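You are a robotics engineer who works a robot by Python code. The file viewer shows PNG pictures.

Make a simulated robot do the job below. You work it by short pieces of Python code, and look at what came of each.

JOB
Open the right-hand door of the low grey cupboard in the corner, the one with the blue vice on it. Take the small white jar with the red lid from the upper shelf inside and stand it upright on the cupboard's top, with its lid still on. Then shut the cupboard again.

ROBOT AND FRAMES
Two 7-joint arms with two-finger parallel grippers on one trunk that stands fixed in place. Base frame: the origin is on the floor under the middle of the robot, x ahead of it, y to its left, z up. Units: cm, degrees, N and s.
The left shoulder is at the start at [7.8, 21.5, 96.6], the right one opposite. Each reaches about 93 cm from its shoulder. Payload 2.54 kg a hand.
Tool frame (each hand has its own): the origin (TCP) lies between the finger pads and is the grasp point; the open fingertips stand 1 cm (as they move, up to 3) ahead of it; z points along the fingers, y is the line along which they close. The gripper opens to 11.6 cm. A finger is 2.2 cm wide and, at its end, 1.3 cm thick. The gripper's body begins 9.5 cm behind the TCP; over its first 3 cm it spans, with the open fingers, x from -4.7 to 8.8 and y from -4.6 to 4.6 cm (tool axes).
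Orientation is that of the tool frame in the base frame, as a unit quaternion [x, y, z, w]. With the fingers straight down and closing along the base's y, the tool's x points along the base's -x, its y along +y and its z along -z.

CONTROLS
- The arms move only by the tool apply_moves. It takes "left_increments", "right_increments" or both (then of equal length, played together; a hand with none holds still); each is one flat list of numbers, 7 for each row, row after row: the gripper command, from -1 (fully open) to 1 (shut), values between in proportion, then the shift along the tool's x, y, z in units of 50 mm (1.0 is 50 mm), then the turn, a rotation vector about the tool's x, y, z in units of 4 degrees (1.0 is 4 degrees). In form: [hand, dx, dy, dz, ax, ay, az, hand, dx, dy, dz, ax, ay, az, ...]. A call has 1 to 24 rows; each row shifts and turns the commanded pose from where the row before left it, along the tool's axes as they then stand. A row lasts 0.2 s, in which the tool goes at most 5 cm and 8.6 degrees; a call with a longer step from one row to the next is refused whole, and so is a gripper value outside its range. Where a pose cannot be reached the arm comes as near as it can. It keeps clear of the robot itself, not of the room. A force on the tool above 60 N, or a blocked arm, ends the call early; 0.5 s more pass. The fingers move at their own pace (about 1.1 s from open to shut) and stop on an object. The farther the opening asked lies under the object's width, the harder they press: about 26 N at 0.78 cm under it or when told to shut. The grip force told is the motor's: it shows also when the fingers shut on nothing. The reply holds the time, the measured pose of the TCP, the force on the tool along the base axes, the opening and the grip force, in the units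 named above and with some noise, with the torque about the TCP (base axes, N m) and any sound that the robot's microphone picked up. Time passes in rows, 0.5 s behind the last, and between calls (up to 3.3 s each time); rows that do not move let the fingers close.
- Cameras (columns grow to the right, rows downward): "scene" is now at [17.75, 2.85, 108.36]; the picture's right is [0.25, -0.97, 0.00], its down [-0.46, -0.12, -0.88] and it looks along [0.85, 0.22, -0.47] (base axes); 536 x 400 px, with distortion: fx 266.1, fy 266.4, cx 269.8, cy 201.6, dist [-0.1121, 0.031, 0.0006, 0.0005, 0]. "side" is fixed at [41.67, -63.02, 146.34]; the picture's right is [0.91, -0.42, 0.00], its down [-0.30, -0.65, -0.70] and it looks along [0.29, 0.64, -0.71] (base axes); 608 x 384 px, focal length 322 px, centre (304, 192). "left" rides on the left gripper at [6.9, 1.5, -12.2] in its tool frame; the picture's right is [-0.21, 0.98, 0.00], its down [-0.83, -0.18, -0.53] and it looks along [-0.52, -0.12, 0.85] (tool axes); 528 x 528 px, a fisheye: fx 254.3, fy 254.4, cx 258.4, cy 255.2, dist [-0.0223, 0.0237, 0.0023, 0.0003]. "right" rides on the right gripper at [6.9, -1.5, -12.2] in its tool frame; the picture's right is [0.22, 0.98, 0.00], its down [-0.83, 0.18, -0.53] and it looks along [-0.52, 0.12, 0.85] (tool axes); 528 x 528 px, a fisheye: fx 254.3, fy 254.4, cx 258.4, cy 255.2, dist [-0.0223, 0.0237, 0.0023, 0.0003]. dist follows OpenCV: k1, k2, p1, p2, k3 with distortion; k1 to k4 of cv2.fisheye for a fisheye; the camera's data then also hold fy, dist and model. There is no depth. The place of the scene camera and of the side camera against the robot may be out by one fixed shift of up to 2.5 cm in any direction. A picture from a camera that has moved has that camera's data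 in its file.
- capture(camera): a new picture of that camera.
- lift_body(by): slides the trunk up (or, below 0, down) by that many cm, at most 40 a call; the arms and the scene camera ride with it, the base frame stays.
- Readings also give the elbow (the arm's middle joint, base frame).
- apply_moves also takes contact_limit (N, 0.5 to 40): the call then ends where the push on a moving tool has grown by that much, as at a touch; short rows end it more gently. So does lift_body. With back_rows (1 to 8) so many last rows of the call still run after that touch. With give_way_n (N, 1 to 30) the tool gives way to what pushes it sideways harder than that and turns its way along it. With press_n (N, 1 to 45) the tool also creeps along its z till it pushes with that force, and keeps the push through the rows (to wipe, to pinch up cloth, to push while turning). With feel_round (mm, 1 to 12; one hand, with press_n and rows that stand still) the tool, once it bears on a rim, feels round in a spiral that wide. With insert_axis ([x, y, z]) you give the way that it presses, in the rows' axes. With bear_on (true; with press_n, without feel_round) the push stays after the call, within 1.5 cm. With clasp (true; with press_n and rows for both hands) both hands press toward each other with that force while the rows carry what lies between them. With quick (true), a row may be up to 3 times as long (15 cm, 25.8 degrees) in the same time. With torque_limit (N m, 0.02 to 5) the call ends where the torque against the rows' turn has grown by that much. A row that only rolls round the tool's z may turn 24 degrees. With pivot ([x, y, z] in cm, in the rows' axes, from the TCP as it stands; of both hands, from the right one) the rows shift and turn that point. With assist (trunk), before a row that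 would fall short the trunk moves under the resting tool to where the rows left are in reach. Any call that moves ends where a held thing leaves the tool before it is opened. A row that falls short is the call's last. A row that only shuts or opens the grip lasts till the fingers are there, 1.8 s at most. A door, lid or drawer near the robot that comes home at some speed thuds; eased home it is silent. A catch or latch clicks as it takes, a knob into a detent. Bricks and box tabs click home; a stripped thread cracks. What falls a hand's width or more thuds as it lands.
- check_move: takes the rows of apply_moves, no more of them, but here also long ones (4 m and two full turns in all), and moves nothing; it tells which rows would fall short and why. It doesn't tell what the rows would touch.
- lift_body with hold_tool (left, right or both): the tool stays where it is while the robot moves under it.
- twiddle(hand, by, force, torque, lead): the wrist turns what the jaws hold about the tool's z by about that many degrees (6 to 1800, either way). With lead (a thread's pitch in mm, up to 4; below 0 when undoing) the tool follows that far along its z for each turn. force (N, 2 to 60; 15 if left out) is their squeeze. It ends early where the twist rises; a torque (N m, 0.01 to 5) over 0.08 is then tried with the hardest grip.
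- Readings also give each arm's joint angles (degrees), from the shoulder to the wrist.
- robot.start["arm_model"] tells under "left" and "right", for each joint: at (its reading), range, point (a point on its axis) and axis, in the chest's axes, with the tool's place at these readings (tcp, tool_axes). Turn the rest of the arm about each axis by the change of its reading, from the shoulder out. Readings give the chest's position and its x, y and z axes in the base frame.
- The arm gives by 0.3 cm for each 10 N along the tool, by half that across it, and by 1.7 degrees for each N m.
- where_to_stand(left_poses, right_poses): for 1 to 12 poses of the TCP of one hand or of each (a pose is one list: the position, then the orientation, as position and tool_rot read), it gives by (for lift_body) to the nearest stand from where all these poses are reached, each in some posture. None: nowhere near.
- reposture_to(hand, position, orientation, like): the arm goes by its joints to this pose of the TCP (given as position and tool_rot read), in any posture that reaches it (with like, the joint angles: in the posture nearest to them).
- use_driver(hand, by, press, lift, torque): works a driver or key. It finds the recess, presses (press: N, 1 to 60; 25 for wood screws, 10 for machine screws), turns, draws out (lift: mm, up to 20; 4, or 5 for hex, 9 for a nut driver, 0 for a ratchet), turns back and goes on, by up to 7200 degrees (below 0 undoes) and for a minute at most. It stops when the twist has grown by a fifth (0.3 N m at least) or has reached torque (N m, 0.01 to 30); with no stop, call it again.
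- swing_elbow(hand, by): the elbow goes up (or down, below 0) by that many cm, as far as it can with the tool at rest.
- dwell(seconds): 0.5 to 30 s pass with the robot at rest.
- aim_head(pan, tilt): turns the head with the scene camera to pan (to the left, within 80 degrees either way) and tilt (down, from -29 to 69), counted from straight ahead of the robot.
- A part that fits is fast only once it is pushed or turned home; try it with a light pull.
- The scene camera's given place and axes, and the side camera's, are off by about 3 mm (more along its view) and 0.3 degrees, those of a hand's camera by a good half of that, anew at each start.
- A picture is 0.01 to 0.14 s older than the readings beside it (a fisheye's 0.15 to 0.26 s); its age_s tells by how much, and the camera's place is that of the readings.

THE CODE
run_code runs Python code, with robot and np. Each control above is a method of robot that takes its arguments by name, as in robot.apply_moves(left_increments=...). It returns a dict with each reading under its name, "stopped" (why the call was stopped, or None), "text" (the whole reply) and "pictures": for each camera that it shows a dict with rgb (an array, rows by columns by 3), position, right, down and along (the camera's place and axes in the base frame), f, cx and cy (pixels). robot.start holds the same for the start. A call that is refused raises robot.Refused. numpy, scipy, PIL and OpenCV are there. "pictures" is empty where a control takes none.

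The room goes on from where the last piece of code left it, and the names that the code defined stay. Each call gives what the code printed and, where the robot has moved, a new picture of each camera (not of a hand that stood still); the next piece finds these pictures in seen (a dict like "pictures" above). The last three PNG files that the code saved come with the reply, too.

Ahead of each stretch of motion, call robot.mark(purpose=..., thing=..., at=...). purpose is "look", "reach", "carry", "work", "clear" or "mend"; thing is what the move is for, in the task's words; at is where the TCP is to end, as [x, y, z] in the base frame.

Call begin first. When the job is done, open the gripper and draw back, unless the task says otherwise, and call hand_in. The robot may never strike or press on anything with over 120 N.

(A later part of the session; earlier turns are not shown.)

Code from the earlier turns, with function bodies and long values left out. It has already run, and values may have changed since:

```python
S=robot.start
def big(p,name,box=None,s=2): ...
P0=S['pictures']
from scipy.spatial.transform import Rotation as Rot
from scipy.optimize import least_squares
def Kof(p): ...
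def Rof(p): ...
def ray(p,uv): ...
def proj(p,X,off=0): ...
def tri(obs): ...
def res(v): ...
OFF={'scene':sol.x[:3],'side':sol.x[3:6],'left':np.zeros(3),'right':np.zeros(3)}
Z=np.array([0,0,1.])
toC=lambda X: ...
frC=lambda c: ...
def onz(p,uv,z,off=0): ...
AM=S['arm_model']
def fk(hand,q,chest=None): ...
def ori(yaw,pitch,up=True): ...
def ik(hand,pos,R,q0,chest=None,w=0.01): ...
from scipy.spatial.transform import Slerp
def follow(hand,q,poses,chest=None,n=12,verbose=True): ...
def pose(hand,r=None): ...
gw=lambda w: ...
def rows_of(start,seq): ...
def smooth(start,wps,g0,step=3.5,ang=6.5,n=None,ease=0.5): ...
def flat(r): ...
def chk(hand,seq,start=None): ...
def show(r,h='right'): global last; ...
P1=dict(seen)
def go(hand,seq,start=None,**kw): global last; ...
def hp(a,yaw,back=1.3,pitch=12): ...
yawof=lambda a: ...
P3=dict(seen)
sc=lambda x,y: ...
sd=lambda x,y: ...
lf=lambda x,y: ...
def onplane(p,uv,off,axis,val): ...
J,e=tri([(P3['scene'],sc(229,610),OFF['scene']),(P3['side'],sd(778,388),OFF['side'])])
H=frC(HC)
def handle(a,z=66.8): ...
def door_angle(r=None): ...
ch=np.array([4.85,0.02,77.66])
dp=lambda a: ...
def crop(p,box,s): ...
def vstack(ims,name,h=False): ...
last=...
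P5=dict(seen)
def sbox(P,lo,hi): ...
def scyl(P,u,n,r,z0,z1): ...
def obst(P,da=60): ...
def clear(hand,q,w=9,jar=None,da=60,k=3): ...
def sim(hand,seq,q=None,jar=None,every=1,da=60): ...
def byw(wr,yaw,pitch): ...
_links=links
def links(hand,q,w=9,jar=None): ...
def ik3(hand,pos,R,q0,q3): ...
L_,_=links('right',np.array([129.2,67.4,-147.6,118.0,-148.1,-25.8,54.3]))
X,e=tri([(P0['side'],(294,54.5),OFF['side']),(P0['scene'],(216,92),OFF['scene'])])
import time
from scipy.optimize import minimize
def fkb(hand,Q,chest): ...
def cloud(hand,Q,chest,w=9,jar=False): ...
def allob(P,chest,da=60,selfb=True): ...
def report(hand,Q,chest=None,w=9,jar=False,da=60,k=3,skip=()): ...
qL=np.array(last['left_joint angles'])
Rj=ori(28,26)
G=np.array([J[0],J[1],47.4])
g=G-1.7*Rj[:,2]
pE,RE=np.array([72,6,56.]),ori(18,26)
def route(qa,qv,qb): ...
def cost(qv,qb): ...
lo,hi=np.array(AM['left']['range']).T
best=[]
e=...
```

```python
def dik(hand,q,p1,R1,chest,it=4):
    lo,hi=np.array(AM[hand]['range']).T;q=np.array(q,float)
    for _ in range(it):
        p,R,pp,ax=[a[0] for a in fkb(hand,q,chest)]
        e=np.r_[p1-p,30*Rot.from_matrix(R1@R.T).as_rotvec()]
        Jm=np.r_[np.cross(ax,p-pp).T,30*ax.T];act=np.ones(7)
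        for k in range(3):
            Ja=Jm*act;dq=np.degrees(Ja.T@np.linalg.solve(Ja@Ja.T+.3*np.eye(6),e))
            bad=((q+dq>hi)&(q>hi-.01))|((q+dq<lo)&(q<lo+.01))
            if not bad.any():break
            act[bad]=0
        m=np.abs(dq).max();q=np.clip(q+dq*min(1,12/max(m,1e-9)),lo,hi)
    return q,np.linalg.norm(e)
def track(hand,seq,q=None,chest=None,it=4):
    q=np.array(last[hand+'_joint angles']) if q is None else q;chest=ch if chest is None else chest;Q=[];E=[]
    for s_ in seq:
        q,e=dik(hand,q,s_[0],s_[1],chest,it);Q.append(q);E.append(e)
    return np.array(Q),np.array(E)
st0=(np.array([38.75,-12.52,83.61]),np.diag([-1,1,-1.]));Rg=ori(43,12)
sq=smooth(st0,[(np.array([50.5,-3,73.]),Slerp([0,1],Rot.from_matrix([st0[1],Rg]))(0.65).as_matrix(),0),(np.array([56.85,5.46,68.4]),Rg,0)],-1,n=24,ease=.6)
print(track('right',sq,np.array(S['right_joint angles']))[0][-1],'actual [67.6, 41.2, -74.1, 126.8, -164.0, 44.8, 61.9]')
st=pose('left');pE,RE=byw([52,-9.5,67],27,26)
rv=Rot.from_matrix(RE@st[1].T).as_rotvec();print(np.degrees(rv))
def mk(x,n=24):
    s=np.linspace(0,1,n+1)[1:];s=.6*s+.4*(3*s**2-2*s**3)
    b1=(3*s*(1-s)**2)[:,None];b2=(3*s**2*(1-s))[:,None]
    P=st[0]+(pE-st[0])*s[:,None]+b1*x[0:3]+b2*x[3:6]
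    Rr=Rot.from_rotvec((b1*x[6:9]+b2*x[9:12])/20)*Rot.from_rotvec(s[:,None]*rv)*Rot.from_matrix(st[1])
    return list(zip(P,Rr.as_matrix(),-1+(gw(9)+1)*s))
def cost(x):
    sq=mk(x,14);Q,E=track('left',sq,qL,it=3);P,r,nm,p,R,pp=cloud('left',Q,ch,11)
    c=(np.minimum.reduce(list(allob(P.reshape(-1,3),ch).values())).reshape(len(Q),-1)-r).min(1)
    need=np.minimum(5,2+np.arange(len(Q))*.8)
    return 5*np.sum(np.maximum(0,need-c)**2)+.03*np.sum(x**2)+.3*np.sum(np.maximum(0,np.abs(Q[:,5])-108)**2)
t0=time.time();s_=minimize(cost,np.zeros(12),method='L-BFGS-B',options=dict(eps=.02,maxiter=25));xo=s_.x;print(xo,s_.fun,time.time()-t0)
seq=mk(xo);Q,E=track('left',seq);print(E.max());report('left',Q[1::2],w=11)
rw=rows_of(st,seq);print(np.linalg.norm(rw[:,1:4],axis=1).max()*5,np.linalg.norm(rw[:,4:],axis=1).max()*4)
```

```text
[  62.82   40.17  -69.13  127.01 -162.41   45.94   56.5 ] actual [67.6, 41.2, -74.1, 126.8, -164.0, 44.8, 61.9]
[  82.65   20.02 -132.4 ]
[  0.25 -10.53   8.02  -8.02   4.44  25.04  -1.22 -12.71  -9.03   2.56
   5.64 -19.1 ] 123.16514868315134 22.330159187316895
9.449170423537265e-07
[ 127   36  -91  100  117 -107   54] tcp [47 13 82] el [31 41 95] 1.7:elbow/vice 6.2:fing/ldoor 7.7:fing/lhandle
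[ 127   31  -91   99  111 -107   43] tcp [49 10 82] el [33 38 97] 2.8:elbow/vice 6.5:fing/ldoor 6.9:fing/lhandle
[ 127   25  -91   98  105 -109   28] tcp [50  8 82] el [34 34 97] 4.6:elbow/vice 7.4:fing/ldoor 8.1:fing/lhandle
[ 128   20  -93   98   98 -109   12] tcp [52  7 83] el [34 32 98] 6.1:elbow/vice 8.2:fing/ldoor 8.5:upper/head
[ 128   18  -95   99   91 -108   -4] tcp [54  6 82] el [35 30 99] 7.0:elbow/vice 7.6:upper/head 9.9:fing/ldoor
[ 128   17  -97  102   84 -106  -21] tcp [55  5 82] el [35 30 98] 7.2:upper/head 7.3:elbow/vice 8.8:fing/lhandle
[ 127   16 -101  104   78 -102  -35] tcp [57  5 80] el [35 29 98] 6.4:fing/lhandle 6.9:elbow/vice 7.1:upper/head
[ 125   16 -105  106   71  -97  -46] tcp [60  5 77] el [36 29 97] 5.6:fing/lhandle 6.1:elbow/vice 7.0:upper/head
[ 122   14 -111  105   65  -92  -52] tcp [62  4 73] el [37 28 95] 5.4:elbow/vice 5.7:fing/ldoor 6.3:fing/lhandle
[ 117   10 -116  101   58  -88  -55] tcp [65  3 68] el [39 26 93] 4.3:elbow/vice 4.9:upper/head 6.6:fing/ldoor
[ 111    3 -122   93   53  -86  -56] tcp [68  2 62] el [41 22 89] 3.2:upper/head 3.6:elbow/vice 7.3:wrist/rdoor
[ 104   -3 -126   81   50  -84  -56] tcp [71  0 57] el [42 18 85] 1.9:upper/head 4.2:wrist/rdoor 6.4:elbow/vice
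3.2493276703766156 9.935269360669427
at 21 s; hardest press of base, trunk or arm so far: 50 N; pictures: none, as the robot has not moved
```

```python
_obst=obst
def obst(P,da=60):
    D=_obst(P,da)
    D['vice']=np.minimum.reduce([sbox(P,(-36.5,6.3,88),(-21.5,12,92.3)),sbox(P,(-33.5,2.5,81),(-24.5,22,91)),sbox(P,(-38,0,83.6),(-20.4,1.8,85.3)),sbox(P,(-30.8,-1,82.8),(-27.4,3,86.2)),sbox(P,(-38,7,80),(-20,20,82.3))])
    D['drawers']=sbox(P,(-45,24.5,100),(3,43,150))
    return D
seq=mk(xo,30);Q,E=track('left',seq);report('left',Q[1::3],w=11,skip=('head',))
q=Q[-1];SW=[]
for q3 in np.arange(-120,-5,10):
    q,e=ik3('left',pE,RE,q,q3);SW.append(q)
print('swing');report('left',np.array(SW),skip=('head',))
sin_=smooth((pE,RE),[(g-8*Rj[:,2],Rj,gw(9)),(g,Rj,gw(9))],gw(9),step=2,ease=0)
for i in (-4,-3,-2):
    print('in from',SW[i].round());Q2,E=track('left',sin_,SW[i]);report('left',Q2[[4,8,-3,-2,-1]],skip=('head',))
print(chk('left',seq[1::2])['text'])
```

```text
[ 127   38  -91  100  119 -107   56] tcp [47 13 82] el [31 41 95] 3.2:elbow/vice 6.2:fing/ldoor 8.1:fing/lhandle
[ 127   31  -91   99  111 -107   43] tcp [49 10 82] el [33 38 97] 3.3:elbow/vice 6.5:fing/ldoor 6.9:fing/lhandle
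[ 128   24  -91   98  103 -109   25] tcp [51  8 82] el [34 34 98] 5.0:elbow/vice 7.6:fing/ldoor 8.4:fing/lhandle
[ 128   19  -93   99   95 -109    6] tcp [53  7 83] el [34 31 98] 6.6:elbow/vice 8.8:fing/ldoor 10.1:fing/top
[ 128   17  -96  101   87 -107  -14] tcp [55  6 82] el [35 30 99] 7.4:elbow/vice 9.7:fing/lhandle 10.6:fing/top
[ 128   16 -100  104   79 -102  -32] tcp [57  5 80] el [35 29 98] 6.8:fing/lhandle 7.2:elbow/vice 10.2:fing/ldoor
[ 125   16 -105  106   71  -96  -46] tcp [60  5 77] el [36 29 97] 5.6:fing/lhandle 6.3:elbow/vice 7.1:fing/ldoor
[ 121   13 -112  104   63  -91  -53] tcp [63  4 72] el [38 28 95] 5.2:elbow/vice 5.7:fing/ldoor 6.7:fing/lhandle
[ 115    7 -119   98   56  -87  -56] tcp [66  2 65] el [40 24 92] 5.3:elbow/vice 7.2:fing/ldoor 8.9:fing/rdoor
[ 107   -1 -124   86   51  -85  -56] tcp [70  1 59] el [42 19 87] 5.5:wrist/rdoor 5.9:elbow/vice 6.9:elbow/ldoor
swing
[  99   -1 -120   81   44  -88  -60] tcp [71  0 57] el [43 19 82] 4.4:wrist/rdoor 4.8:elbow/ldoor 6.4:elbow/vice
[  92    3 -110   81   34  -94  -66] tcp [71  0 57] el [43 21 78] 3.8:elbow/ldoor 4.6:wrist/rdoor 6.3:fore/lhandle
[  84    5 -100   81   24  -98  -74] tcp [71  0 57] el [43 23 74] 4.0:elbow/ldoor 4.9:wrist/rdoor 6.2:elbow/top
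[  76    6  -90   81   14 -100  -81] tcp [71  0 57] el [42 23 69] 3.7:elbow/ldoor 5.3:wrist/rdoor 6.8:fore/lhandle
[  69    5  -80   81    3 -101  -89] tcp [71  0 57] el [41 23 65] 4.2:elbow/ldoor 5.2:wrist/rdoor 7.8:fore/lhandle
[  61    3  -70   81   -8 -101  -97] tcp [71  0 57] el [39 21 61] 4.8:wrist/rdoor 5.8:elbow/ldoor 9.4:fore/lhandle
[  54   -1  -60   81  -19  -99 -106] tcp [71  0 57] el [37 19 58] 4.5:wrist/rdoor 8.6:elbow/ldoor 10.2:upper/trunk
[  46   -6  -50   81  -30  -95 -114] tcp [71  0 57] el [34 17 55] 4.2:wrist/rdoor 7.8:upper/trunk 10.3:elbow/drum
[  40  -12  -40   81  -41  -90 -122] tcp [71  0 57] el [31 13 53] 3.9:wrist/rdoor 4.6:elbow/drum 5.1:upper/trunk
[  34  -20  -30   81  -52  -83 -129] tcp [71  0 57] el [28  9 52] 0.3:elbow/drum 2.4:upper/trunk 3.7:wrist/rdoor
[  32  -23  -25   82  -55  -79 -132] tcp [71  1 57] el [26  7 52] -0.5:elbow/drum 1.6:upper/trunk 4.4:wrist/rdoor
[  32  -23  -23   83  -54  -77 -134] tcp [72  2 56] el [26  7 51] -0.5:elbow/drum 1.5:upper/trunk 5.5:wrist/rdoor
in from [  40.  -12.  -40.   81.  -41.  -90. -122.]
[  42   -5  -34   77  -35  -81 -123] tcp [77  8 55] el [32 17 53] 7.0:upper/trunk 7.7:fing/shelf 8.2:elbow/drum
[  46   -2  -31   66  -32  -71 -121] tcp [82 13 53] el [34 19 55] 5.1:fore/lhandle 5.6:fing/shelf 7.8:wrist/ldoor
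[  54   -2  -30   46  -32  -59 -116] tcp [87 17 50] el [37 19 58] 1.2:fore/lhandle 2.8:fing/shelf 3.4:fing/funnel
[  57   -3  -30   38  -33  -54 -113] tcp [89 17 49] el [38 19 60] 0.7:fore/lhandle 1.9:fing/shelf 2.9:fing/funnel
[  62   -5  -30   26  -34  -49 -109] tcp [90 18 48] el [39 18 63] 0.4:fore/lhandle 1.0:fing/shelf 2.0:fing/funnel
in from [  34.  -20.  -30.   81.  -52.  -83. -129.]
[  38  -13  -23   77  -45  -75 -130] tcp [77  8 55] el [30 13 52] 3.4:elbow/drum 4.4:upper/trunk 7.7:fing/shelf
[  43   -9  -19   66  -42  -67 -128] tcp [82 13 53] el [33 15 54] 5.6:fing/shelf 6.3:upper/trunk 6.9:fore/lhandle
[  52   -7  -17   46  -42  -56 -121] tcp [87 17 50] el [36 17 58] 2.8:fing/shelf 2.8:fore/lhandle 3.4:fing/funnel
[  55   -7  -17   38  -43  -52 -118] tcp [89 17 49] el [37 17 59] 1.9:fing/shelf 1.9:fore/lhandle 2.9:fing/funnel
[  61   -8  -18   26  -45  -47 -112] tcp [90 18 48] el [39 16 62] 1.0:fing/shelf 1.3:fore/lhandle 2.0:fing/funnel
in from [  32.  -23.  -25.   82.  -55.  -79. -132.]
[  36  -17  -18   77  -50  -72 -133] tcp [77  8 55] el [29 11 52] 2.1:elbow/drum 3.4:upper/trunk 7.7:fing/shelf
[  42  -12  -14   66  -46  -64 -130] tcp [82 13 53] el [32 14 54] 5.5:upper/trunk 5.6:fing/shelf 6.1:elbow/drum
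[  51   -9  -12   46  -46  -54 -123] tcp [87 17 50] el [36 15 57] 2.8:fing/shelf 3.4:fing/funnel 3.4:fore/lhandle
[  55   -9  -12   38  -47  -50 -119] tcp [89 17 49] el [37 16 59] 1.9:fing/shelf 2.4:fore/lhandle 2.9:fing/funnel
[  60   -9  -13   26  -49  -46 -113] tcp [90 18 48] el [39 16 62] 1.0:fing/shelf 1.7:fore/lhandle 2.0:fing/funnel
every row is in reach
at 21 s; hardest press of base, trunk or arm so far: 50 N; pictures: scene, side
```

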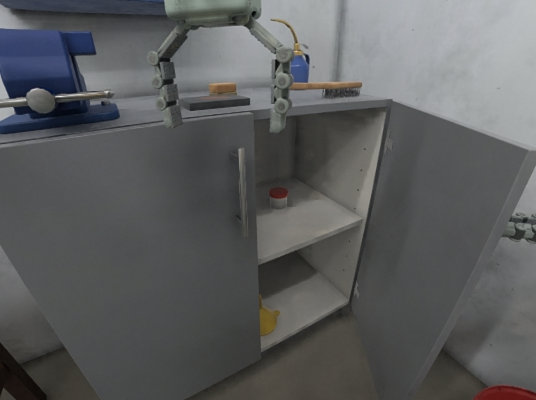

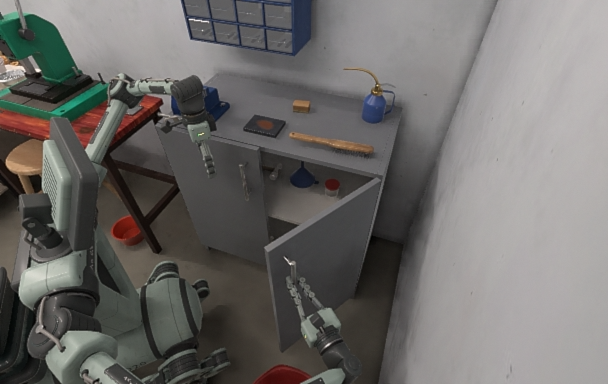

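```python
seq=mk(xo,30);Q,E=track('left',seq)
rw=rows_of(pose('left'),seq);print(np.linalg.norm(rw[:,4:],axis=1).max()*4)
robot.mark(purpose='reach',thing='small white jar with the red lid',at=flat(g))
r=go('left',seq[:18])
qa=np.array(r['left_joint angles']);print('pred',Q[17].round())
Q2,E=track('left',seq[18:],qa);report('left',Q2[1::2],w=10,skip=('head',))
def minclear(hand,Q,chest=None,w=9,jar=False,da=60):
    chest=ch if chest is None else chest
    P,r_,nm,p,R,pp=cloud(hand,Q,chest,w,jar)
    return float((np.minimum.reduce(list(allob(P.reshape(-1,3),chest,da,False).values())).reshape(len(P),-1)-r_).min())
if r['stopped'] is None and 'leant' not in r['text'] and abs(qa[2]-Q[17][2])<6 and minclear('left',Q2,w=10)>3.3:
    r=go('left',seq[18:],start=seq[17][:2]);report('left',np.array(r['left_joint angles']),skip=('head',))
```

```text
7.9479255162763
t: 26.1
left_position: [57.75, 5.09, 79.45]
left_tool_rot: [0.773, 0.464, 0.433, 0.018]
left_force: [0.3, 0.1, 0.3]
left_moment: [0.03, -0.01, -0.01]
left_gripper_width: 10.1
left_grasp_force: 0.1
left_joint angles: [132.9, 14.9, -107.9, 104.9, 81.0, -94.8, -35.8]
left_elbow: [33.57, 28.51, 100.5]
left joints allow a turn about the tool's z of: [130.0, -210.0]
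chest position: [4.83, 0.01, 77.64]
hardest press of base, trunk or arm so far: 50 N
stops so far: 1
err [-0.07  0.07  0.06] 0.1
pred [ 127.   16. -102.  105.   76. -101.  -37.]
[ 131   14 -111  106   75  -91  -44] tcp [60  5 77] el [ 34  28 100] 6.0:fing/lhandle 6.9:fing/ldoor 9.3:fing/top
[ 128   12 -115  105   70  -87  -49] tcp [62  4 74] el [36 27 98] 5.9:fing/ldoor 6.4:fing/lhandle 8.8:elbow/vice
[ 124    9 -119  103   65  -84  -52] tcp [64  3 70] el [37 25 96] 6.5:fing/ldoor 7.9:elbow/vice 7.9:fing/lhandle
[ 119    5 -124   98   60  -82  -53] tcp [66  2 65] el [39 23 94] 7.6:fing/ldoor 8.1:elbow/vice 9.0:wrist/rdoor
[ 114   -1 -127   90   57  -81  -53] tcp [69  1 61] el [40 19 90] 6.6:wrist/rdoor 7.7:elbow/vice 9.5:fing/ldoor
[ 107   -6 -131   81   55  -81  -53] tcp [71  0 57] el [41 16 87] 4.1:wrist/rdoor 8.9:elbow/vice 9.1:elbow/ldoor
at 26 s; hardest press of base, trunk or arm so far: 50 N; pictures: scene, left, side
```

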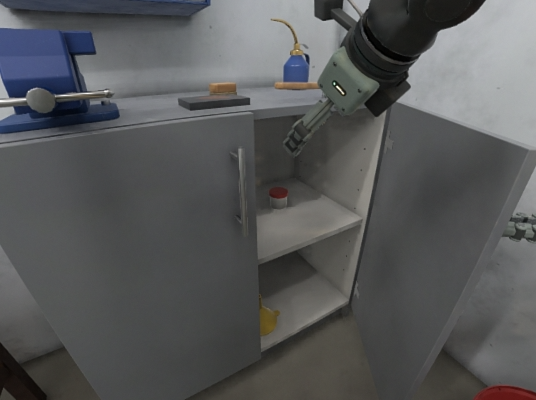

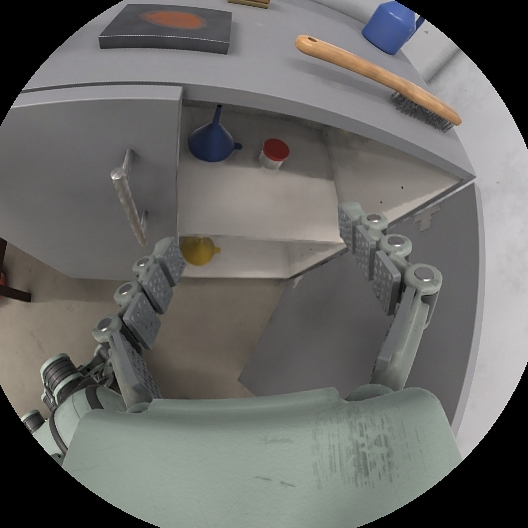

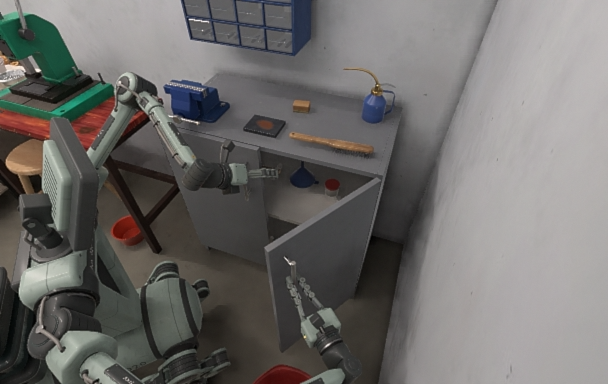

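```python
P6=dict(seen)
X,e=tri([(P6['scene'],(528,150),OFF['scene']),(P6['side'],(264.5,247),OFF['side'])])
Xm=H+Rot.from_euler('z',60,degrees=True).apply(frC([0.1,1.8,80])-H);print(X,e,Xm)
print(tri([(P6['scene'],(278.2,191),OFF['scene']),(P6['side'],(331.9,183),OFF['side']),(P6['left'],(275.5,149))]))
if np.linalg.norm(X-Xm)<1.5:
    robot.mark(purpose='reach',thing='small white jar with the red lid',at=flat(g))
    r=go('left',seq[18:],start=seq[17][:2]);report('left',np.array(r['left_joint angles']),skip=('head',))
```

```text
[ 51.16 -19.62  79.83] [0.02, 0.02] [ 50.46 -19.73  80.  ]
(array([91.76, 18.84, 50.51]), [0.13, 0.27, 0.3])
t: 29.0
left_position: [70.55, -0.03, 56.45]
left_tool_rot: [0.824, 0.198, 0.517, -0.123]
left_force: [0.3, 0.0, 0.1]
left_moment: [0.02, -0.03, -0.06]
left_gripper_width: 9.07
left_grasp_force: 0.1
left_joint angles: [104.2, -4.1, -127.1, 81.6, 50.5, -84.0, -55.1]
left_elbow: [41.59, 17.6, 85.09]
left joints allow a turn about the tool's z of: [120.0, -300.0]
chest position: [4.82, 0.01, 77.64]
hardest press of base, trunk or arm so far: 50 N
stops so far: 1
err [-0.27 -0.12 -0.25] 0.2
[ 104   -4 -127   82   50  -84  -55] tcp [71  0 57] el [42 17 85] 4.2:wrist/rdoor 7.2:elbow/ldoor 7.6:elbow/vice
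at 29 s; hardest press of base, trunk or arm so far: 50 N; pictures: scene, left, side
```

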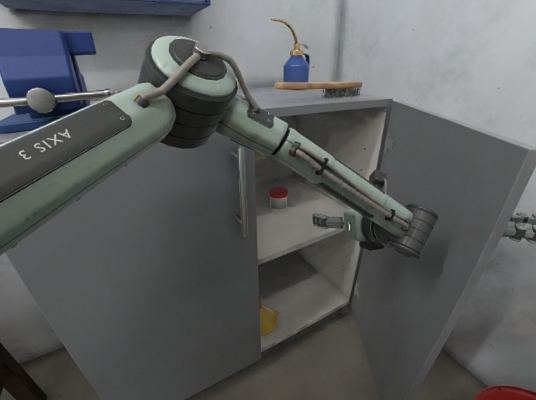

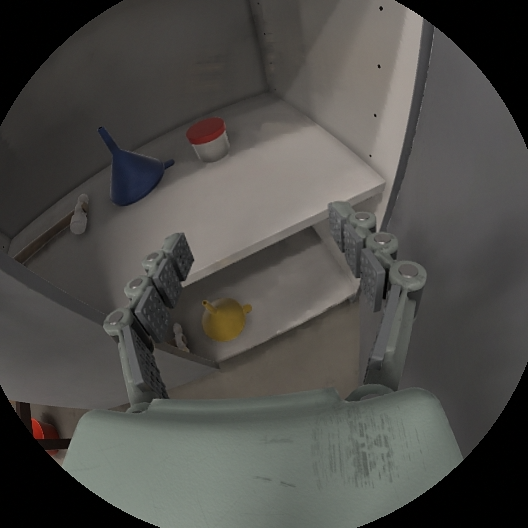

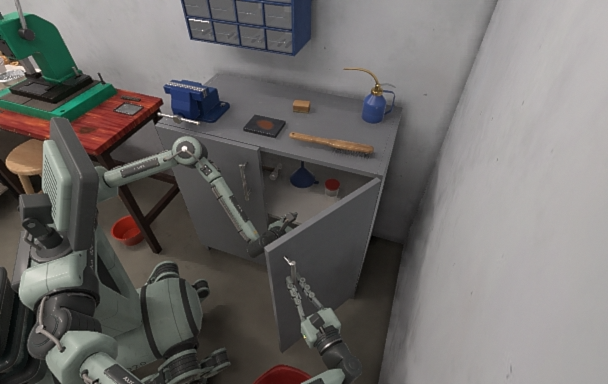

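```python
P7=dict(seen)
robot.mark(purpose='reach',thing='small white jar with the red lid',at=flat(g))
r=robot.swing_elbow(hand='left',by=-32);last=r;print(r['text']);report('left',np.array(r['left_joint angles']),skip=('head',))
big(P7['left'],'a.png',(150,100,250,180),12);big(P6['left'],'b.png',(230,120,310,185),12)
```

```text
t: 31.4
left_position: [70.55, 0.05, 56.52]
left_tool_rot: [0.824, 0.198, 0.517, -0.123]
left_force: [0.9, -0.2, 0.3]
left_moment: [0.05, 0.03, 0.0]
left_gripper_width: 9.07
left_grasp_force: 0.1
left_joint angles: [42.7, -8.6, -45.2, 81.7, -35.6, -93.0, -117.9]
left_elbow: [32.32, 14.94, 53.11]
right_position: [56.75, -25.27, 66.85]
right_tool_rot: [0.488, 0.515, 0.486, -0.51]
right_force: [5.9, 1.9, 0.1]
right_moment: [-0.16, 0.07, -0.05]
right_gripper_width: 1.16
right_grasp_force: 25.7
right_joint angles: [107.8, 56.5, -139.2, 72.1, -157.1, -87.6, 61.5]
right_elbow: [27.37, -50.28, 82.55]
trunk travel left (down, up): [-1.3, 27.6]
chest position: [4.82, 0.01, 77.68]
chest axes: [[1.0, 0.0, -0.0007], [0.0, 1.0, 0.0], [0.0007, 0.0, 1.0]]
head pan, tilt: [14.6, 28.3]
hardest press of base, trunk or arm so far: 50 N
stops so far: 1
[  43   -9  -45   82  -36  -93 -118] tcp [71  0 57] el [32 15 53] 4.1:wrist/rdoor 6.4:upper/trunk 7.2:elbow/drum
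at 31 s; hardest press of base, trunk or arm so far: 50 N; pictures: scene, right, side, a.png, b.png
```

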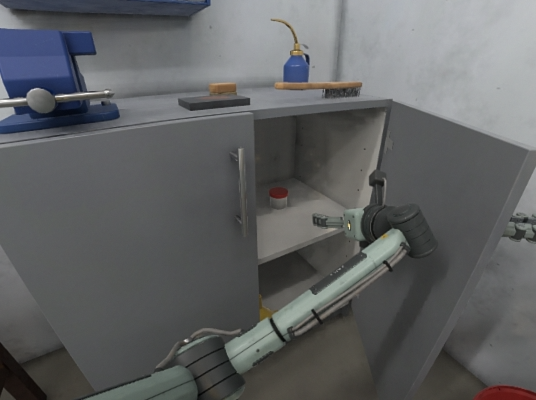

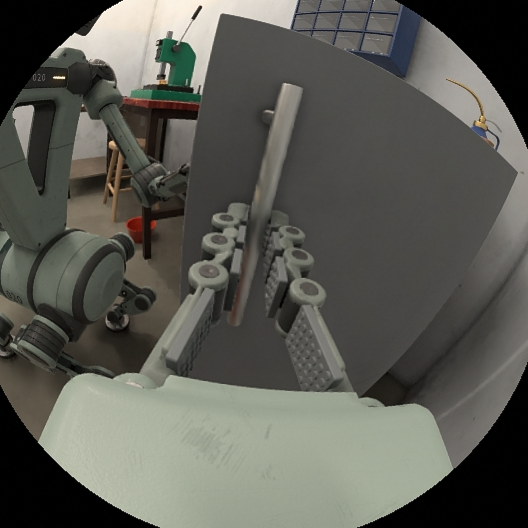

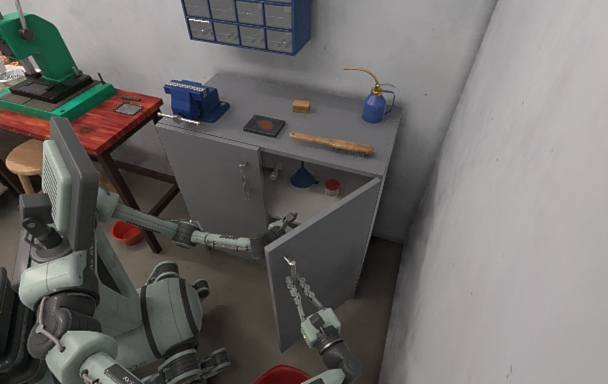

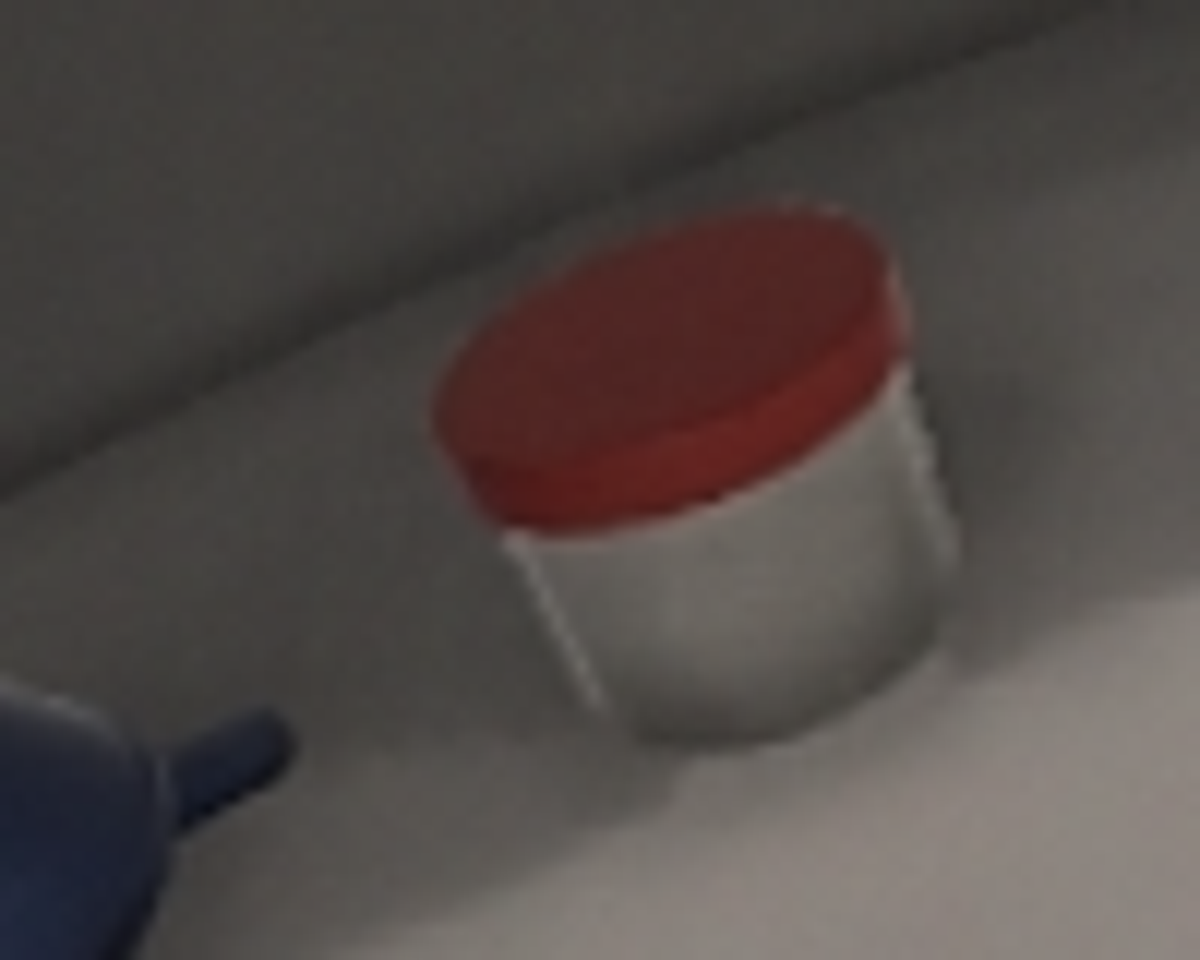

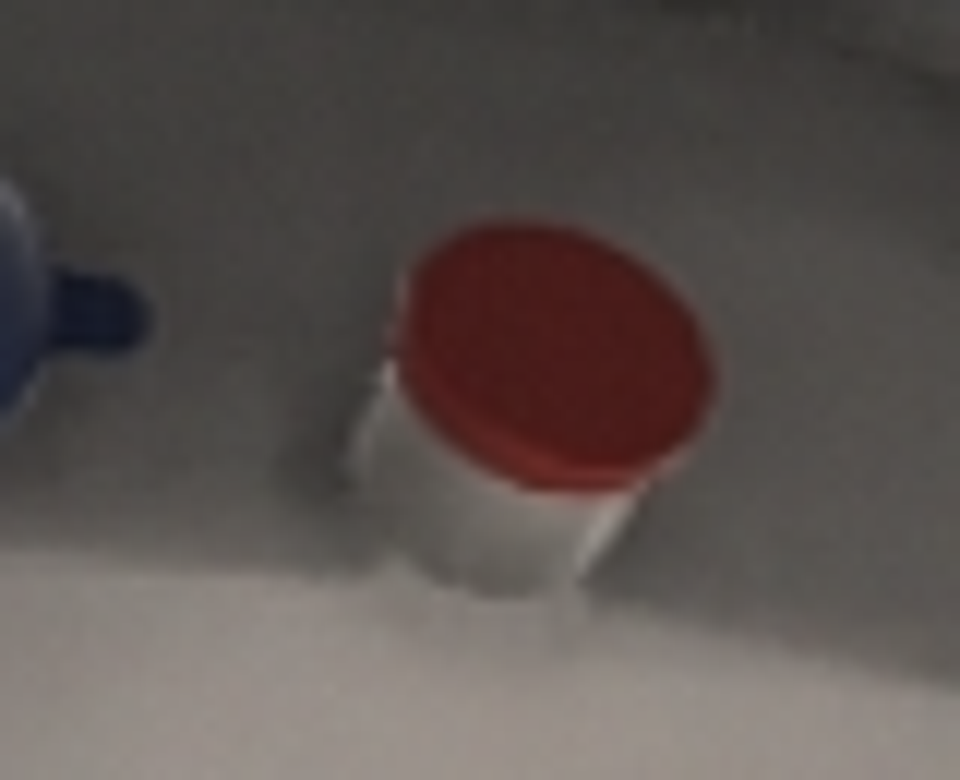

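```python
a7=lambda x,y:(150+x/12-.5,100+y/12-.5);a6=lambda x,y:(230+x/12-.5,120+y/12-.5)
obsJ=[(P7['left'],a7(662,337)),(P6['left'],a6(562,343)),(P5['scene'],(250+458/16-.5,170+338/16-.5),OFF['scene']),(P5['side'],(280+733/14-.5,155+400/14-.5),OFF['side'])]
J,e=tri(obsJ);print(J,e,tri(obsJ[:2]))
print('tab',toC(tri([(P7['left'],a7(290,730)),(P6['left'],a6(152,322))])[0]))
c=P7['left']['position'];dist=np.linalg.norm(J-c)
ang=lambda a,b:np.arccos(ray(P7['left'],a7(*a))@ray(P7['left'],a7(*b)))
print('lid',ang((432,425),(888,255))*dist,'body',ang((500,545),(912,378))*(dist+.6),ang((592,712),(962,548))*(dist+1.9))
def zat(uv,r):
    d=ray(P7['left'],a7(*uv));h=np.hypot(*(J-c)[:2])-r;return c[2]+d[2]/np.hypot(*d[:2])*h
print('front z: top',zat((690,425),2.95),'lid low',zat((718,503),2.95),'base',zat((805,732),2.6))
print('shelf',onplane(P7['left'],(384.5,181.5),0,0,38),toC(tri([(P7['left'],(384.5,181.5)),(P3['left'],lf(413,741)),(P3['scene'],sc(733,776),OFF['scene'])])[0]))
Rj=ori(28,25);G=np.array([J[0],J[1],47.4]);g=G-1.6*Rj[:,2];print('d',np.linalg.norm(g-23.5*Rj[:,2]-[7.85,21.52,77.66]))
qa=np.array(last['left_joint angles']);pre=g-7.5*Rj[:,2]
for q3 in (-8,0,5):
    qb,e=ik3('left',pre,Rj,qa,q3);print(q3,e);report('left',np.linspace(qa,qb,5)[1:],skip=('head',))
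    Q2,E=track('left',[(g-b*Rj[:,2],Rj) for b in (6,4,2,1,0)],qb);report('left',Q2[[2,4]],skip=('head',))
```

```text
[91.98 18.82 50.48] [0.27, 0.18, 0.13, 0.2] (array([92.39, 19.02, 50.01]), [0.13, 0.13])
tab [12.92 27.15 45.  ]
lid 6.186180069037082 body 5.775969310692037 5.473500965358469
front z: top 50.44128515354719 lid low 49.25302299129366 base 45.28077832786282
shelf [38.    3.7  44.66] [36.97  2.77 45.91]
d 68.31238268366684
-8 0.0006153978301895963
[  43  -10  -36   76  -39  -84 -121] tcp [75  4 57] el [33 14 54] 6.1:wrist/rdoor 6.3:upper/trunk 7.1:elbow/drum
[  44  -11  -27   69  -43  -75 -123] tcp [79  8 56] el [33 14 54] 6.3:upper/trunk 7.2:elbow/drum 7.5:cam/top
[  45  -12  -17   63  -47  -66 -126] tcp [82 12 54] el [33 14 55] 6.2:upper/trunk 7.0:fing/shelf 7.5:elbow/drum
[  45  -13   -8   57  -50  -56 -128] tcp [85 15 51] el [33 13 55] 4.1:fing/shelf 5.2:fing/funnel 6.0:fore/lhandle
[  55  -11   -7   37  -53  -48 -119] tcp [89 17 49] el [37 15 60] 1.8:fing/shelf 3.0:fing/funnel 3.0:fore/lhandle
[  61  -10   -8   24  -55  -44 -111] tcp [91 18 48] el [39 15 63] 0.9:fing/shelf 2.0:fing/funnel 2.0:fore/lhandle
0 0.000626075531768993
[  43  -11  -34   76  -41  -83 -121] tcp [76  4 58] el [32 14 54] 6.1:upper/trunk 6.2:wrist/rdoor 6.7:elbow/drum
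[  44  -13  -23   69  -46  -73 -125] tcp [80  8 57] el [33 13 54] 5.9:upper/trunk 6.3:cam/top 6.6:elbow/drum
[  44  -15  -11   63  -51  -63 -128] tcp [83 12 55] el [33 12 55] 5.7:upper/trunk 7.0:elbow/drum 7.7:fing/shelf
[  45  -17    0   57  -57  -53 -132] tcp [85 15 51] el [33 11 55] 4.1:fing/shelf 5.2:fing/funnel 5.5:upper/trunk
[  55  -13    1   37  -59  -46 -121] tcp [89 17 49] el [37 14 60] 1.8:fing/shelf 3.0:fing/funnel 3.8:fore/lhandle
[  61  -11   -1   24  -62  -42 -112] tcp [91 18 48] el [39 15 63] 0.9:fing/shelf 2.0:fing/funnel 2.5:fore/lhandle
5 0.0006396421441897802
[  43  -11  -33   76  -42  -82 -122] tcp [76  4 58] el [32 13 54] 6.0:upper/trunk 6.2:wrist/rdoor 6.5:elbow/drum
[  44  -14  -20   69  -48  -72 -126] tcp [80  9 58] el [33 12 55] 5.6:cam/top 5.7:upper/trunk 6.5:elbow/drum
[  45  -17   -8   63  -54  -61 -130] tcp [83 13 55] el [33 11 55] 5.4:upper/trunk 7.0:elbow/drum 7.3:cam/top
[  45  -20    5   57  -60  -51 -133] tcp [85 15 51] el [33 10 56] 4.1:fing/shelf 5.2:fing/funnel 5.2:upper/trunk
[  55  -15    6   37  -63  -44 -122] tcp [89 17 49] el [37 13 60] 1.8:fing/shelf 3.0:fing/funnel 4.3:fore/lhandle
[  61  -12    4   24  -67  -41 -113] tcp [91 18 48] el [39 14 63] 0.9:fing/shelf 2.0:fing/funnel 2.8:fore/lhandle
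at 31 s; hardest press of base, trunk or arm so far: 50 N; pictures: none, as the robot has not moved
```

```python
seq=smooth(pose('left'),[(pre,Rj,gw(8.4))],gw(9),n=9,ease=.7)
Q,E=track('left',seq);report('left',Q[[2,5,8]],skip=('head',))
robot.mark(purpose='reach',thing='small white jar with the red lid',at=flat(g))
if minclear('left',Q,w=8.4)>2.5:
    r=go('left',seq);report('left',np.array(r['left_joint angles']),skip=('head',))
    Q2,E=track('left',[(g-b*Rj[:,2],Rj) for b in (6,4,2,1,0)]);report('left',Q2[[2,4]],skip=('head',))
```

```text
[  44   -5  -42   78  -33  -86 -117] tcp [75  4 55] el [33 17 54] 7.1:wrist/rdoor 7.5:upper/trunk 7.9:fing/shelf
[  48    0  -38   67  -29  -75 -116] tcp [81 11 53] el [35 20 55] 5.6:fing/shelf 6.0:fore/lhandle 9.1:upper/trunk
[  51    1  -37   57  -28  -66 -114] tcp [85 15 51] el [36 21 57] 2.1:fore/lhandle 4.1:fing/shelf 5.2:fing/funnel
at 31 s; hardest press of base, trunk or arm so far: 50 N; pictures: none, as the robot has not moved
```

```python
pre=g-11*Rj[:,2]
seq=smooth(pose('left'),[(pre,Rj,gw(8.4))],gw(9),n=7,ease=.7)
Q,E=track('left',seq);report('left',Q[[2,4,6]],skip=('head',))
q=Q[-1];SW=[]
for q3 in (-30,-20,-10,-5,0,5):
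    q,e=ik3('left',pre,Rj,q,q3);SW.append(q);print(q.round(),fk('left',q,ch)[2][3])
robot.mark(purpose='reach',thing='small white jar with the red lid',at=flat(g))
if minclear('left',Q,w=8.4)>3:
    r=go('left',seq);report('left',np.array(r['left_joint angles']),skip=('head',))
    Q2,E=track('left',[(g-b*Rj[:,2],Rj) for b in (8,6,4,2,1,0)]);report('left',Q2[[3,5]],skip=('head',))
```

```text
[  44   -4  -41   78  -32  -85 -118] tcp [75  5 55] el [33 18 54] 7.7:upper/trunk 7.8:fing/shelf 8.0:wrist/rdoor
[  46    0  -39   71  -30  -78 -117] tcp [79 10 54] el [34 20 55] 6.4:fing/shelf 6.6:fore/lhandle 8.9:body/ldoor
[  48    2  -37   66  -28  -73 -117] tcp [82 13 53] el [35 21 55] 3.9:fore/lhandle 5.6:fing/shelf 7.4:fore/ldoor
[  46.   -2.  -30.   66.  -34.  -70. -121.] [34.01 19.18 54.44]
[  43.   -8.  -20.   66.  -42.  -66. -127.] [32.71 15.91 53.59]
[  41.  -14.  -10.   66.  -50.  -61. -132.] [31.54 12.44 53.47]
[  41.  -18.   -5.   66.  -54.  -59. -134.] [31.04 10.71 53.69]
[  40.  -21.   -0.   66.  -58.  -56. -136.] [30.59  9.02 54.09]
[  41.  -23.    4.   66.  -60.  -54. -138.] [30.42  7.96 54.52]
t: 33.3
left_position: [81.91, 13.35, 52.9]
left_tool_rot: [0.819, 0.204, 0.521, -0.129]
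left_force: [-0.4, 0.7, 1.6]
left_moment: [0.0, 0.0, 0.0]
left_gripper_width: 8.57
left_grasp_force: 0.0
left_joint angles: [48.6, 1.7, -37.5, 65.9, -27.7, -72.7, -116.5]
left_elbow: [35.25, 21.21, 55.66]
left joints allow a turn about the tool's z of: [110.0, -180.0]
chest position: [4.82, 0.01, 77.68]
hardest press of base, trunk or arm so far: 50 N
stops so far: 1
err [ 0.01 -0.11  0.18] 0.1
[  49    2  -38   66  -28  -73 -116] tcp [82 13 53] el [35 21 56] 3.8:fore/lhandle 5.8:fing/shelf 7.3:fore/ldoor
[  59   -2  -37   37  -29  -55 -109] tcp [89 17 49] el [39 19 61] 0.2:fore/lhandle 1.8:fing/shelf 2.6:fore/ldoor
[  63   -4  -38   24  -30  -48 -105] tcp [91 18 48] el [40 18 63] 0.1:fore/lhandle 0.9:fing/shelf 2.0:fing/funnel
at 33 s; hardest press of base, trunk or arm so far: 50 N; pictures: scene, left, side
```

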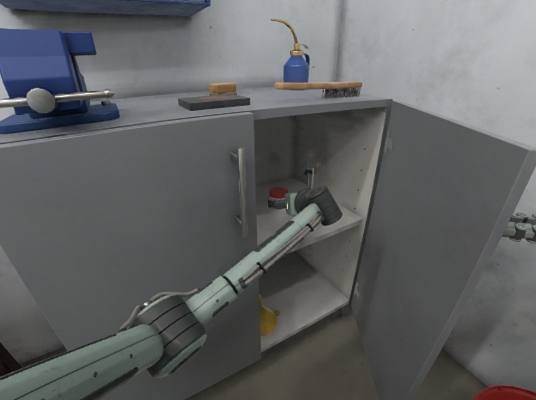

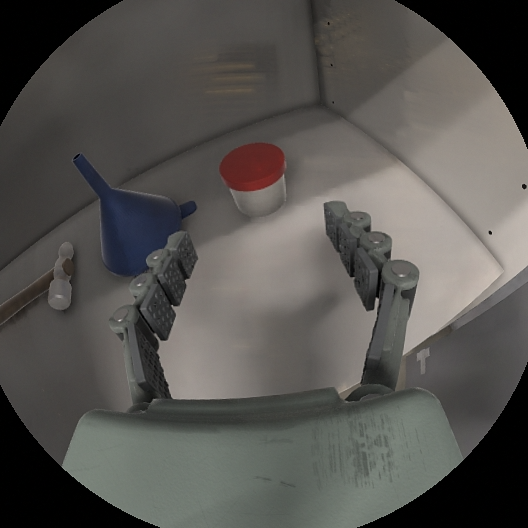

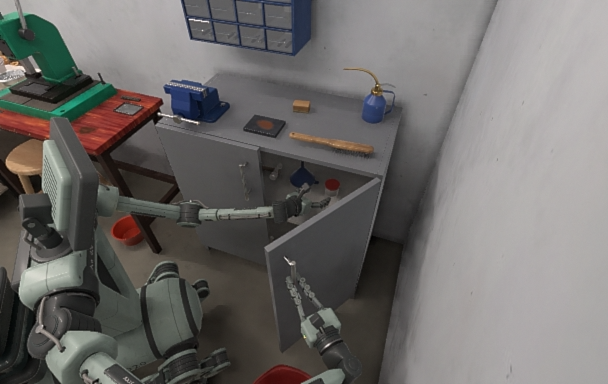

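```python
P8=dict(seen)
qa=np.array(last['left_joint angles']);qb,e=ik3('left',pre,Rj,qa,-6)
report('left',np.linspace(qa,qb,5),w=8.5,skip=('head',));print(fkb('left',np.linspace(qa,qb,5),ch)[0])
robot.mark(purpose='reach',thing='small white jar with the red lid',at=flat(g))
r=robot.reposture_to(hand='left',position=flat(pre),orientation=flat(Rot.from_matrix(Rj).as_quat()),like=flat(qb));last=r;print(r['text'])
Q2,E=track('left',[(g-b*Rj[:,2],Rj) for b in (8,6,4,2,1,0)]);report('left',Q2[[3,5]],skip=('head',))
big(P8['left'],'a.png',(160,130,360,270),7)
```

```text
[  49    2  -38   66  -28  -73 -116] tcp [82 13 53] el [35 21 56] 3.8:fore/lhandle 5.7:fing/shelf 7.3:fore/ldoor
[  47   -3  -30   66  -34  -69 -121] tcp [82 13 54] el [34 19 55] 5.2:fore/lhandle 6.9:fing/shelf 7.9:wrist/ldoor
[  45   -8  -22   66  -40  -66 -125] tcp [83 12 55] el [33 16 54] 6.4:fore/lhandle 7.0:upper/trunk 7.3:fing/shelf
[  43  -12  -14   66  -47  -62 -129] tcp [82 13 54] el [32 14 54] 5.7:upper/trunk 6.5:elbow/drum 6.9:fing/shelf
[  41  -17   -6   66  -53  -59 -134] tcp [82 13 53] el [31 11 54] 4.5:upper/trunk 5.0:elbow/drum 5.5:fing/shelf
[[82.04 13.37 52.97]
 [82.5  12.52 54.24]
 [82.64 12.4  54.69]
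 [82.46 12.79 54.2 ]
 [81.9  13.46 52.73]]
t: 34.8
left_position: [81.88, 13.59, 52.77]
left_tool_rot: [0.819, 0.204, 0.521, -0.129]
left_force: [0.0, -0.1, 0.9]
left_moment: [0.0, 0.0, 0.01]
left_gripper_width: 8.57
left_grasp_force: 0.1
left_joint angles: [40.8, -15.8, -7.8, 66.4, -51.4, -60.0, -133.2]
left_elbow: [30.97, 11.57, 53.33]
right_position: [56.75, -25.27, 66.85]
right_tool_rot: [0.487, 0.516, 0.484, -0.512]
right_force: [6.8, 2.0, -0.8]
right_moment: [-0.08, 0.09, -0.1]
right_gripper_width: 1.16
right_grasp_force: 26.1
right_joint angles: [107.8, 56.5, -139.2, 72.1, -157.1, -87.6, 61.5]
right_elbow: [27.37, -50.28, 82.55]
trunk travel left (down, up): [-1.3, 27.6]
chest position: [4.76, -0.01, 77.66]
chest axes: [[1.0, 0.0, -0.0007], [0.0, 1.0, 0.0], [0.0007, 0.0, 1.0]]
head pan, tilt: [14.6, 28.3]
hardest press of base, trunk or arm so far: 50 N
stops so far: 1
[  55  -11   -6   37  -54  -48 -119] tcp [89 17 49] el [37 15 60] 1.8:fing/shelf 3.0:fing/funnel 3.2:fore/lhandle
[  61  -10   -7   24  -57  -44 -111] tcp [91 18 48] el [39 15 63] 0.9:fing/shelf 2.0:fing/funnel 2.1:fore/lhandle
at 35 s; hardest press of base, trunk or arm so far: 50 N; pictures: scene, side, a.png
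```

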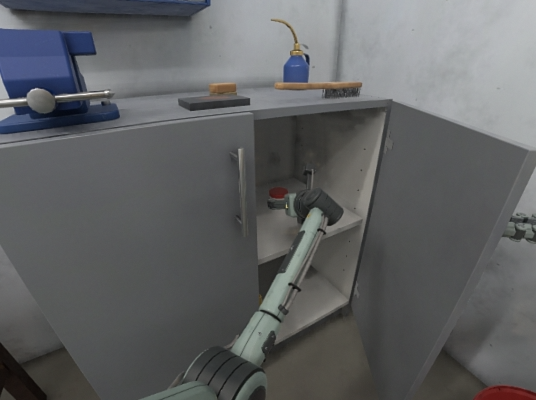

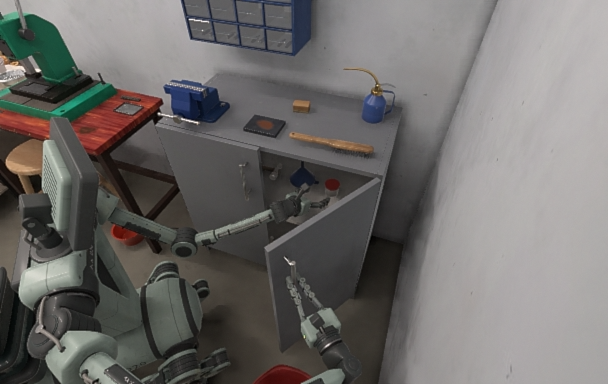

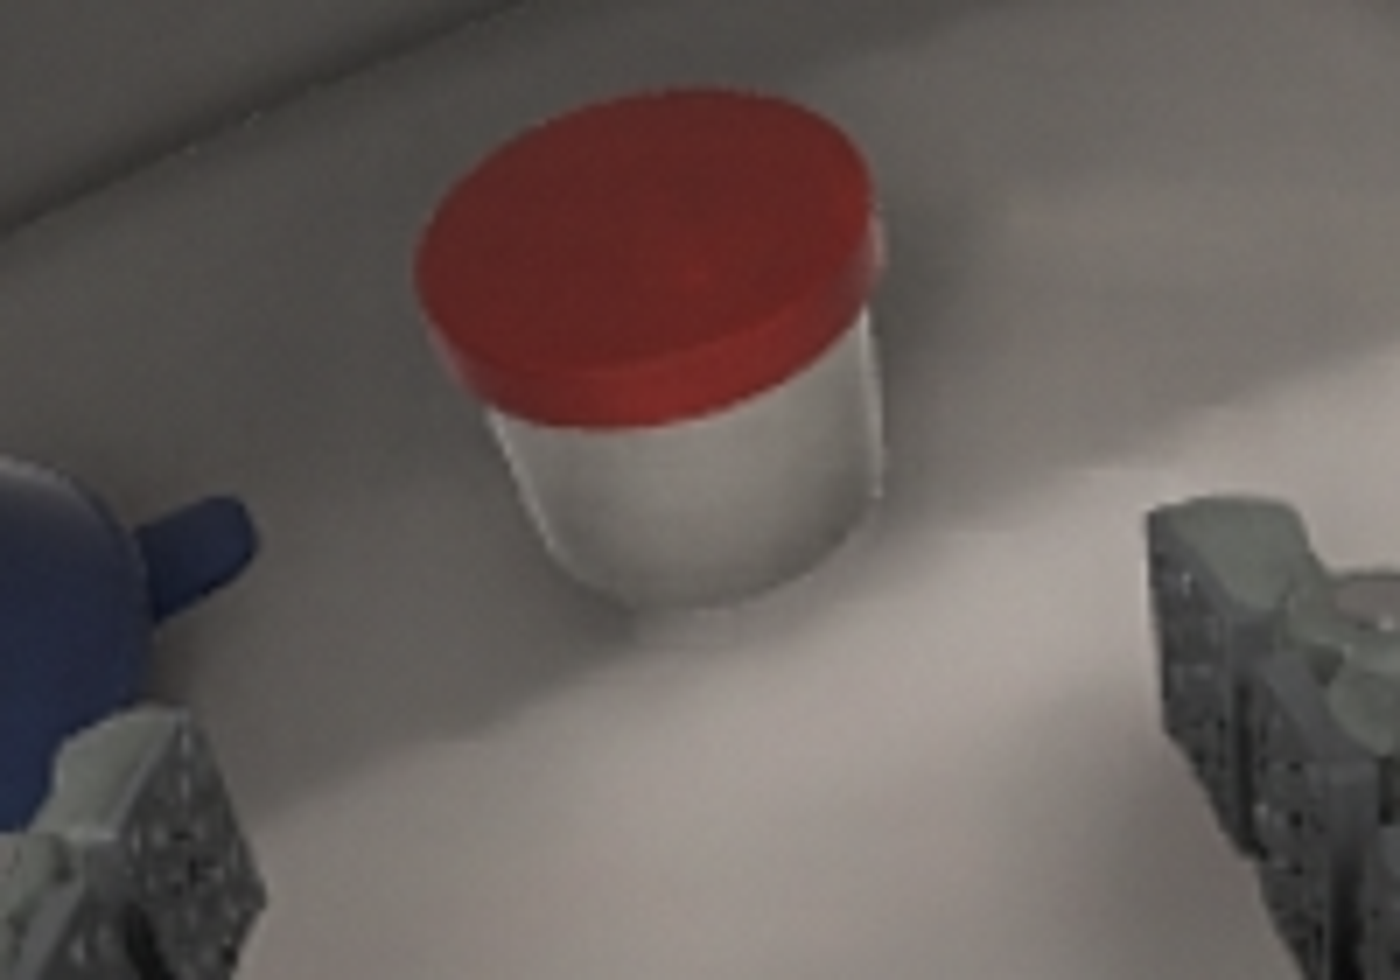

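```python
a8=lambda x,y:(160+x/7-.5,130+y/7-.5)
d1=ray(P8['left'],a8(417,280));d2=ray(P8['left'],a8(872,190));d3=ray(P8['left'],a8(615,97));d4=ray(P8['left'],a8(672,362))
print('ang',np.arccos(d1@d2),'dist for 6.15',3.075/np.sin(np.arccos(d1@d2)/2),np.linalg.norm(J-P8['left']['position']))
o8=(P8['left'],a8(641,215))
print(tri(obsJ+[o8]),tri([obsJ[0],obsJ[1],o8]),tri([o8,obsJ[2],obsJ[3]]))
J=tri(obsJ+[o8,o8])[0];c=P8['left']['position']
def zat(uv,r):
    d=ray(P8['left'],a8(*uv));h=np.hypot(*(J-c)[:2])-r;return c[2]+d[2]/np.hypot(*d[:2])*h
print(J,'top',zat((672,362),3.05),'lid low',zat((688,420),3.05),'base',zat((728,606),2.7))
p8,R8=np.array([81.91,13.35,52.9]),Rot.from_quat([0.819,0.204,0.521,-0.129]).as_matrix()
for uv,y in [((187,712),-4.285),((267,900),-4.285),((1147,515),4.285),((1163,725),4.285)]:
    d=R8.T@ray(P8['left'],a8(*uv));o=R8.T@(c-p8);print(o+d*(y-o[1])/d[1])
print(R8.T@(c-p8),'jar in tool',R8.T@(np.r_[J[:2],47.3]-p8))
```

```text
ang 0.2556242268004077 dist for 6.15 24.124381242476108 24.144895108812644
(array([91.99, 18.8 , 50.47]), [0.24, 0.19, 0.12, 0.22, 0.09]) (array([92.41, 19.02, 50.03]), [0.1, 0.16, 0.07]) (array([91.85, 18.72, 50.69]), [0.14, 0.02, 0.13])
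[92.   18.79 50.47] top 50.33360409259139 lid low 49.33807970093329 base 45.35360973740506
[ 1.07 -4.29  1.54]
[-1.08 -4.29  1.69]
[1.09 4.29 1.6 ]
[-1.1   4.29  1.87]
[  6.91   1.6  -12.3 ] jar in tool [-0.21 -0.09 12.75]
at 35 s; hardest press of base, trunk or arm so far: 50 N; pictures: none, as the robot has not moved
```

```python
Rj=ori(27.5,25);G=np.array([92.05,18.82,47.3]);g=G-1.3*Rj[:,2];print('d',np.linalg.norm(g-23.5*Rj[:,2]-[7.8,21.5,77.66]))
s1=smooth(pose('left'),[(g-3.5*Rj[:,2],Rj,gw(8.4))],gw(8.4),n=5,ease=.5)
s2=[(g-b*Rj[:,2],Rj,gw(8.4)) for b in (2.5,1.5,.7,0)]
t=chk('left',s1+s2)['text'];print(t)
if 'every' in t:
    robot.mark(purpose='reach',thing='small white jar with the red lid',at=flat(g))
    r=go('left',s1);Q2,E=track('left',s2);report('left',Q2,w=8.5,skip=('head',))
    if r['stopped'] is None and r['left_joint angles'][2]>-13:
        r=go('left',s2,start=s1[-1][:2],contact_limit=6)
```

```text
d 68.57028019685502
every row is in reach
t: 36.3
left_position: [88.19, 16.76, 49.23]
left_tool_rot: [0.819, 0.201, 0.522, -0.129]
left_force: [-1.3, 0.0, 0.0]
left_moment: [-0.03, -0.01, 0.0]
left_gripper_width: 8.57
left_grasp_force: 0.1
left_joint angles: [52.5, -10.1, -9.9, 41.8, -50.0, -50.5, -120.5]
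left_elbow: [36.29, 14.93, 58.37]
left joints allow a turn about the tool's z of: [60.0, -300.0]
chest position: [4.77, -0.01, 77.64]
hardest press of base, trunk or arm so far: 50 N
stops so far: 1
err [-0.   -0.05 -0.1 ] 0.2
[  54  -10  -10   38  -50  -49 -119] tcp [89 17 49] el [37 15 59] 1.7:fing/shelf 2.8:fore/lhandle 3.2:fing/funnel
[  57   -9  -10   33  -51  -47 -116] tcp [90 18 48] el [38 15 60] 1.3:fing/shelf 2.3:fore/lhandle 2.7:fing/funnel
[  59   -9  -10   28  -52  -45 -113] tcp [90 18 48] el [39 16 62] 0.9:fing/shelf 1.9:fore/lhandle 2.3:fing/funnel
[  62   -9  -11   22  -54  -43 -110] tcp [91 18 48] el [39 16 63] 0.6:fing/shelf 1.6:fore/lhandle 2.1:fing/funnel
t: 38.2
left_position: [91.05, 18.3, 47.89]
left_tool_rot: [0.819, 0.201, 0.522, -0.129]
left_force: [0.3, -0.4, -0.1]
left_moment: [-0.04, -0.02, 0.01]
left_gripper_width: 8.57
left_grasp_force: 0.1
left_joint angles: [62.7, -9.2, -11.5, 20.8, -53.7, -43.0, -108.9]
left_elbow: [39.47, 15.42, 63.29]
left joints allow a turn about the tool's z of: [60.0, -280.0]
chest position: [4.76, -0.01, 77.64]
hardest press of base, trunk or arm so far: 50 N
stops so far: 1
err [0.05 0.02 0.04] 0.2
at 38 s; hardest press of base, trunk or arm so far: 50 N; pictures: scene, left, side
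```

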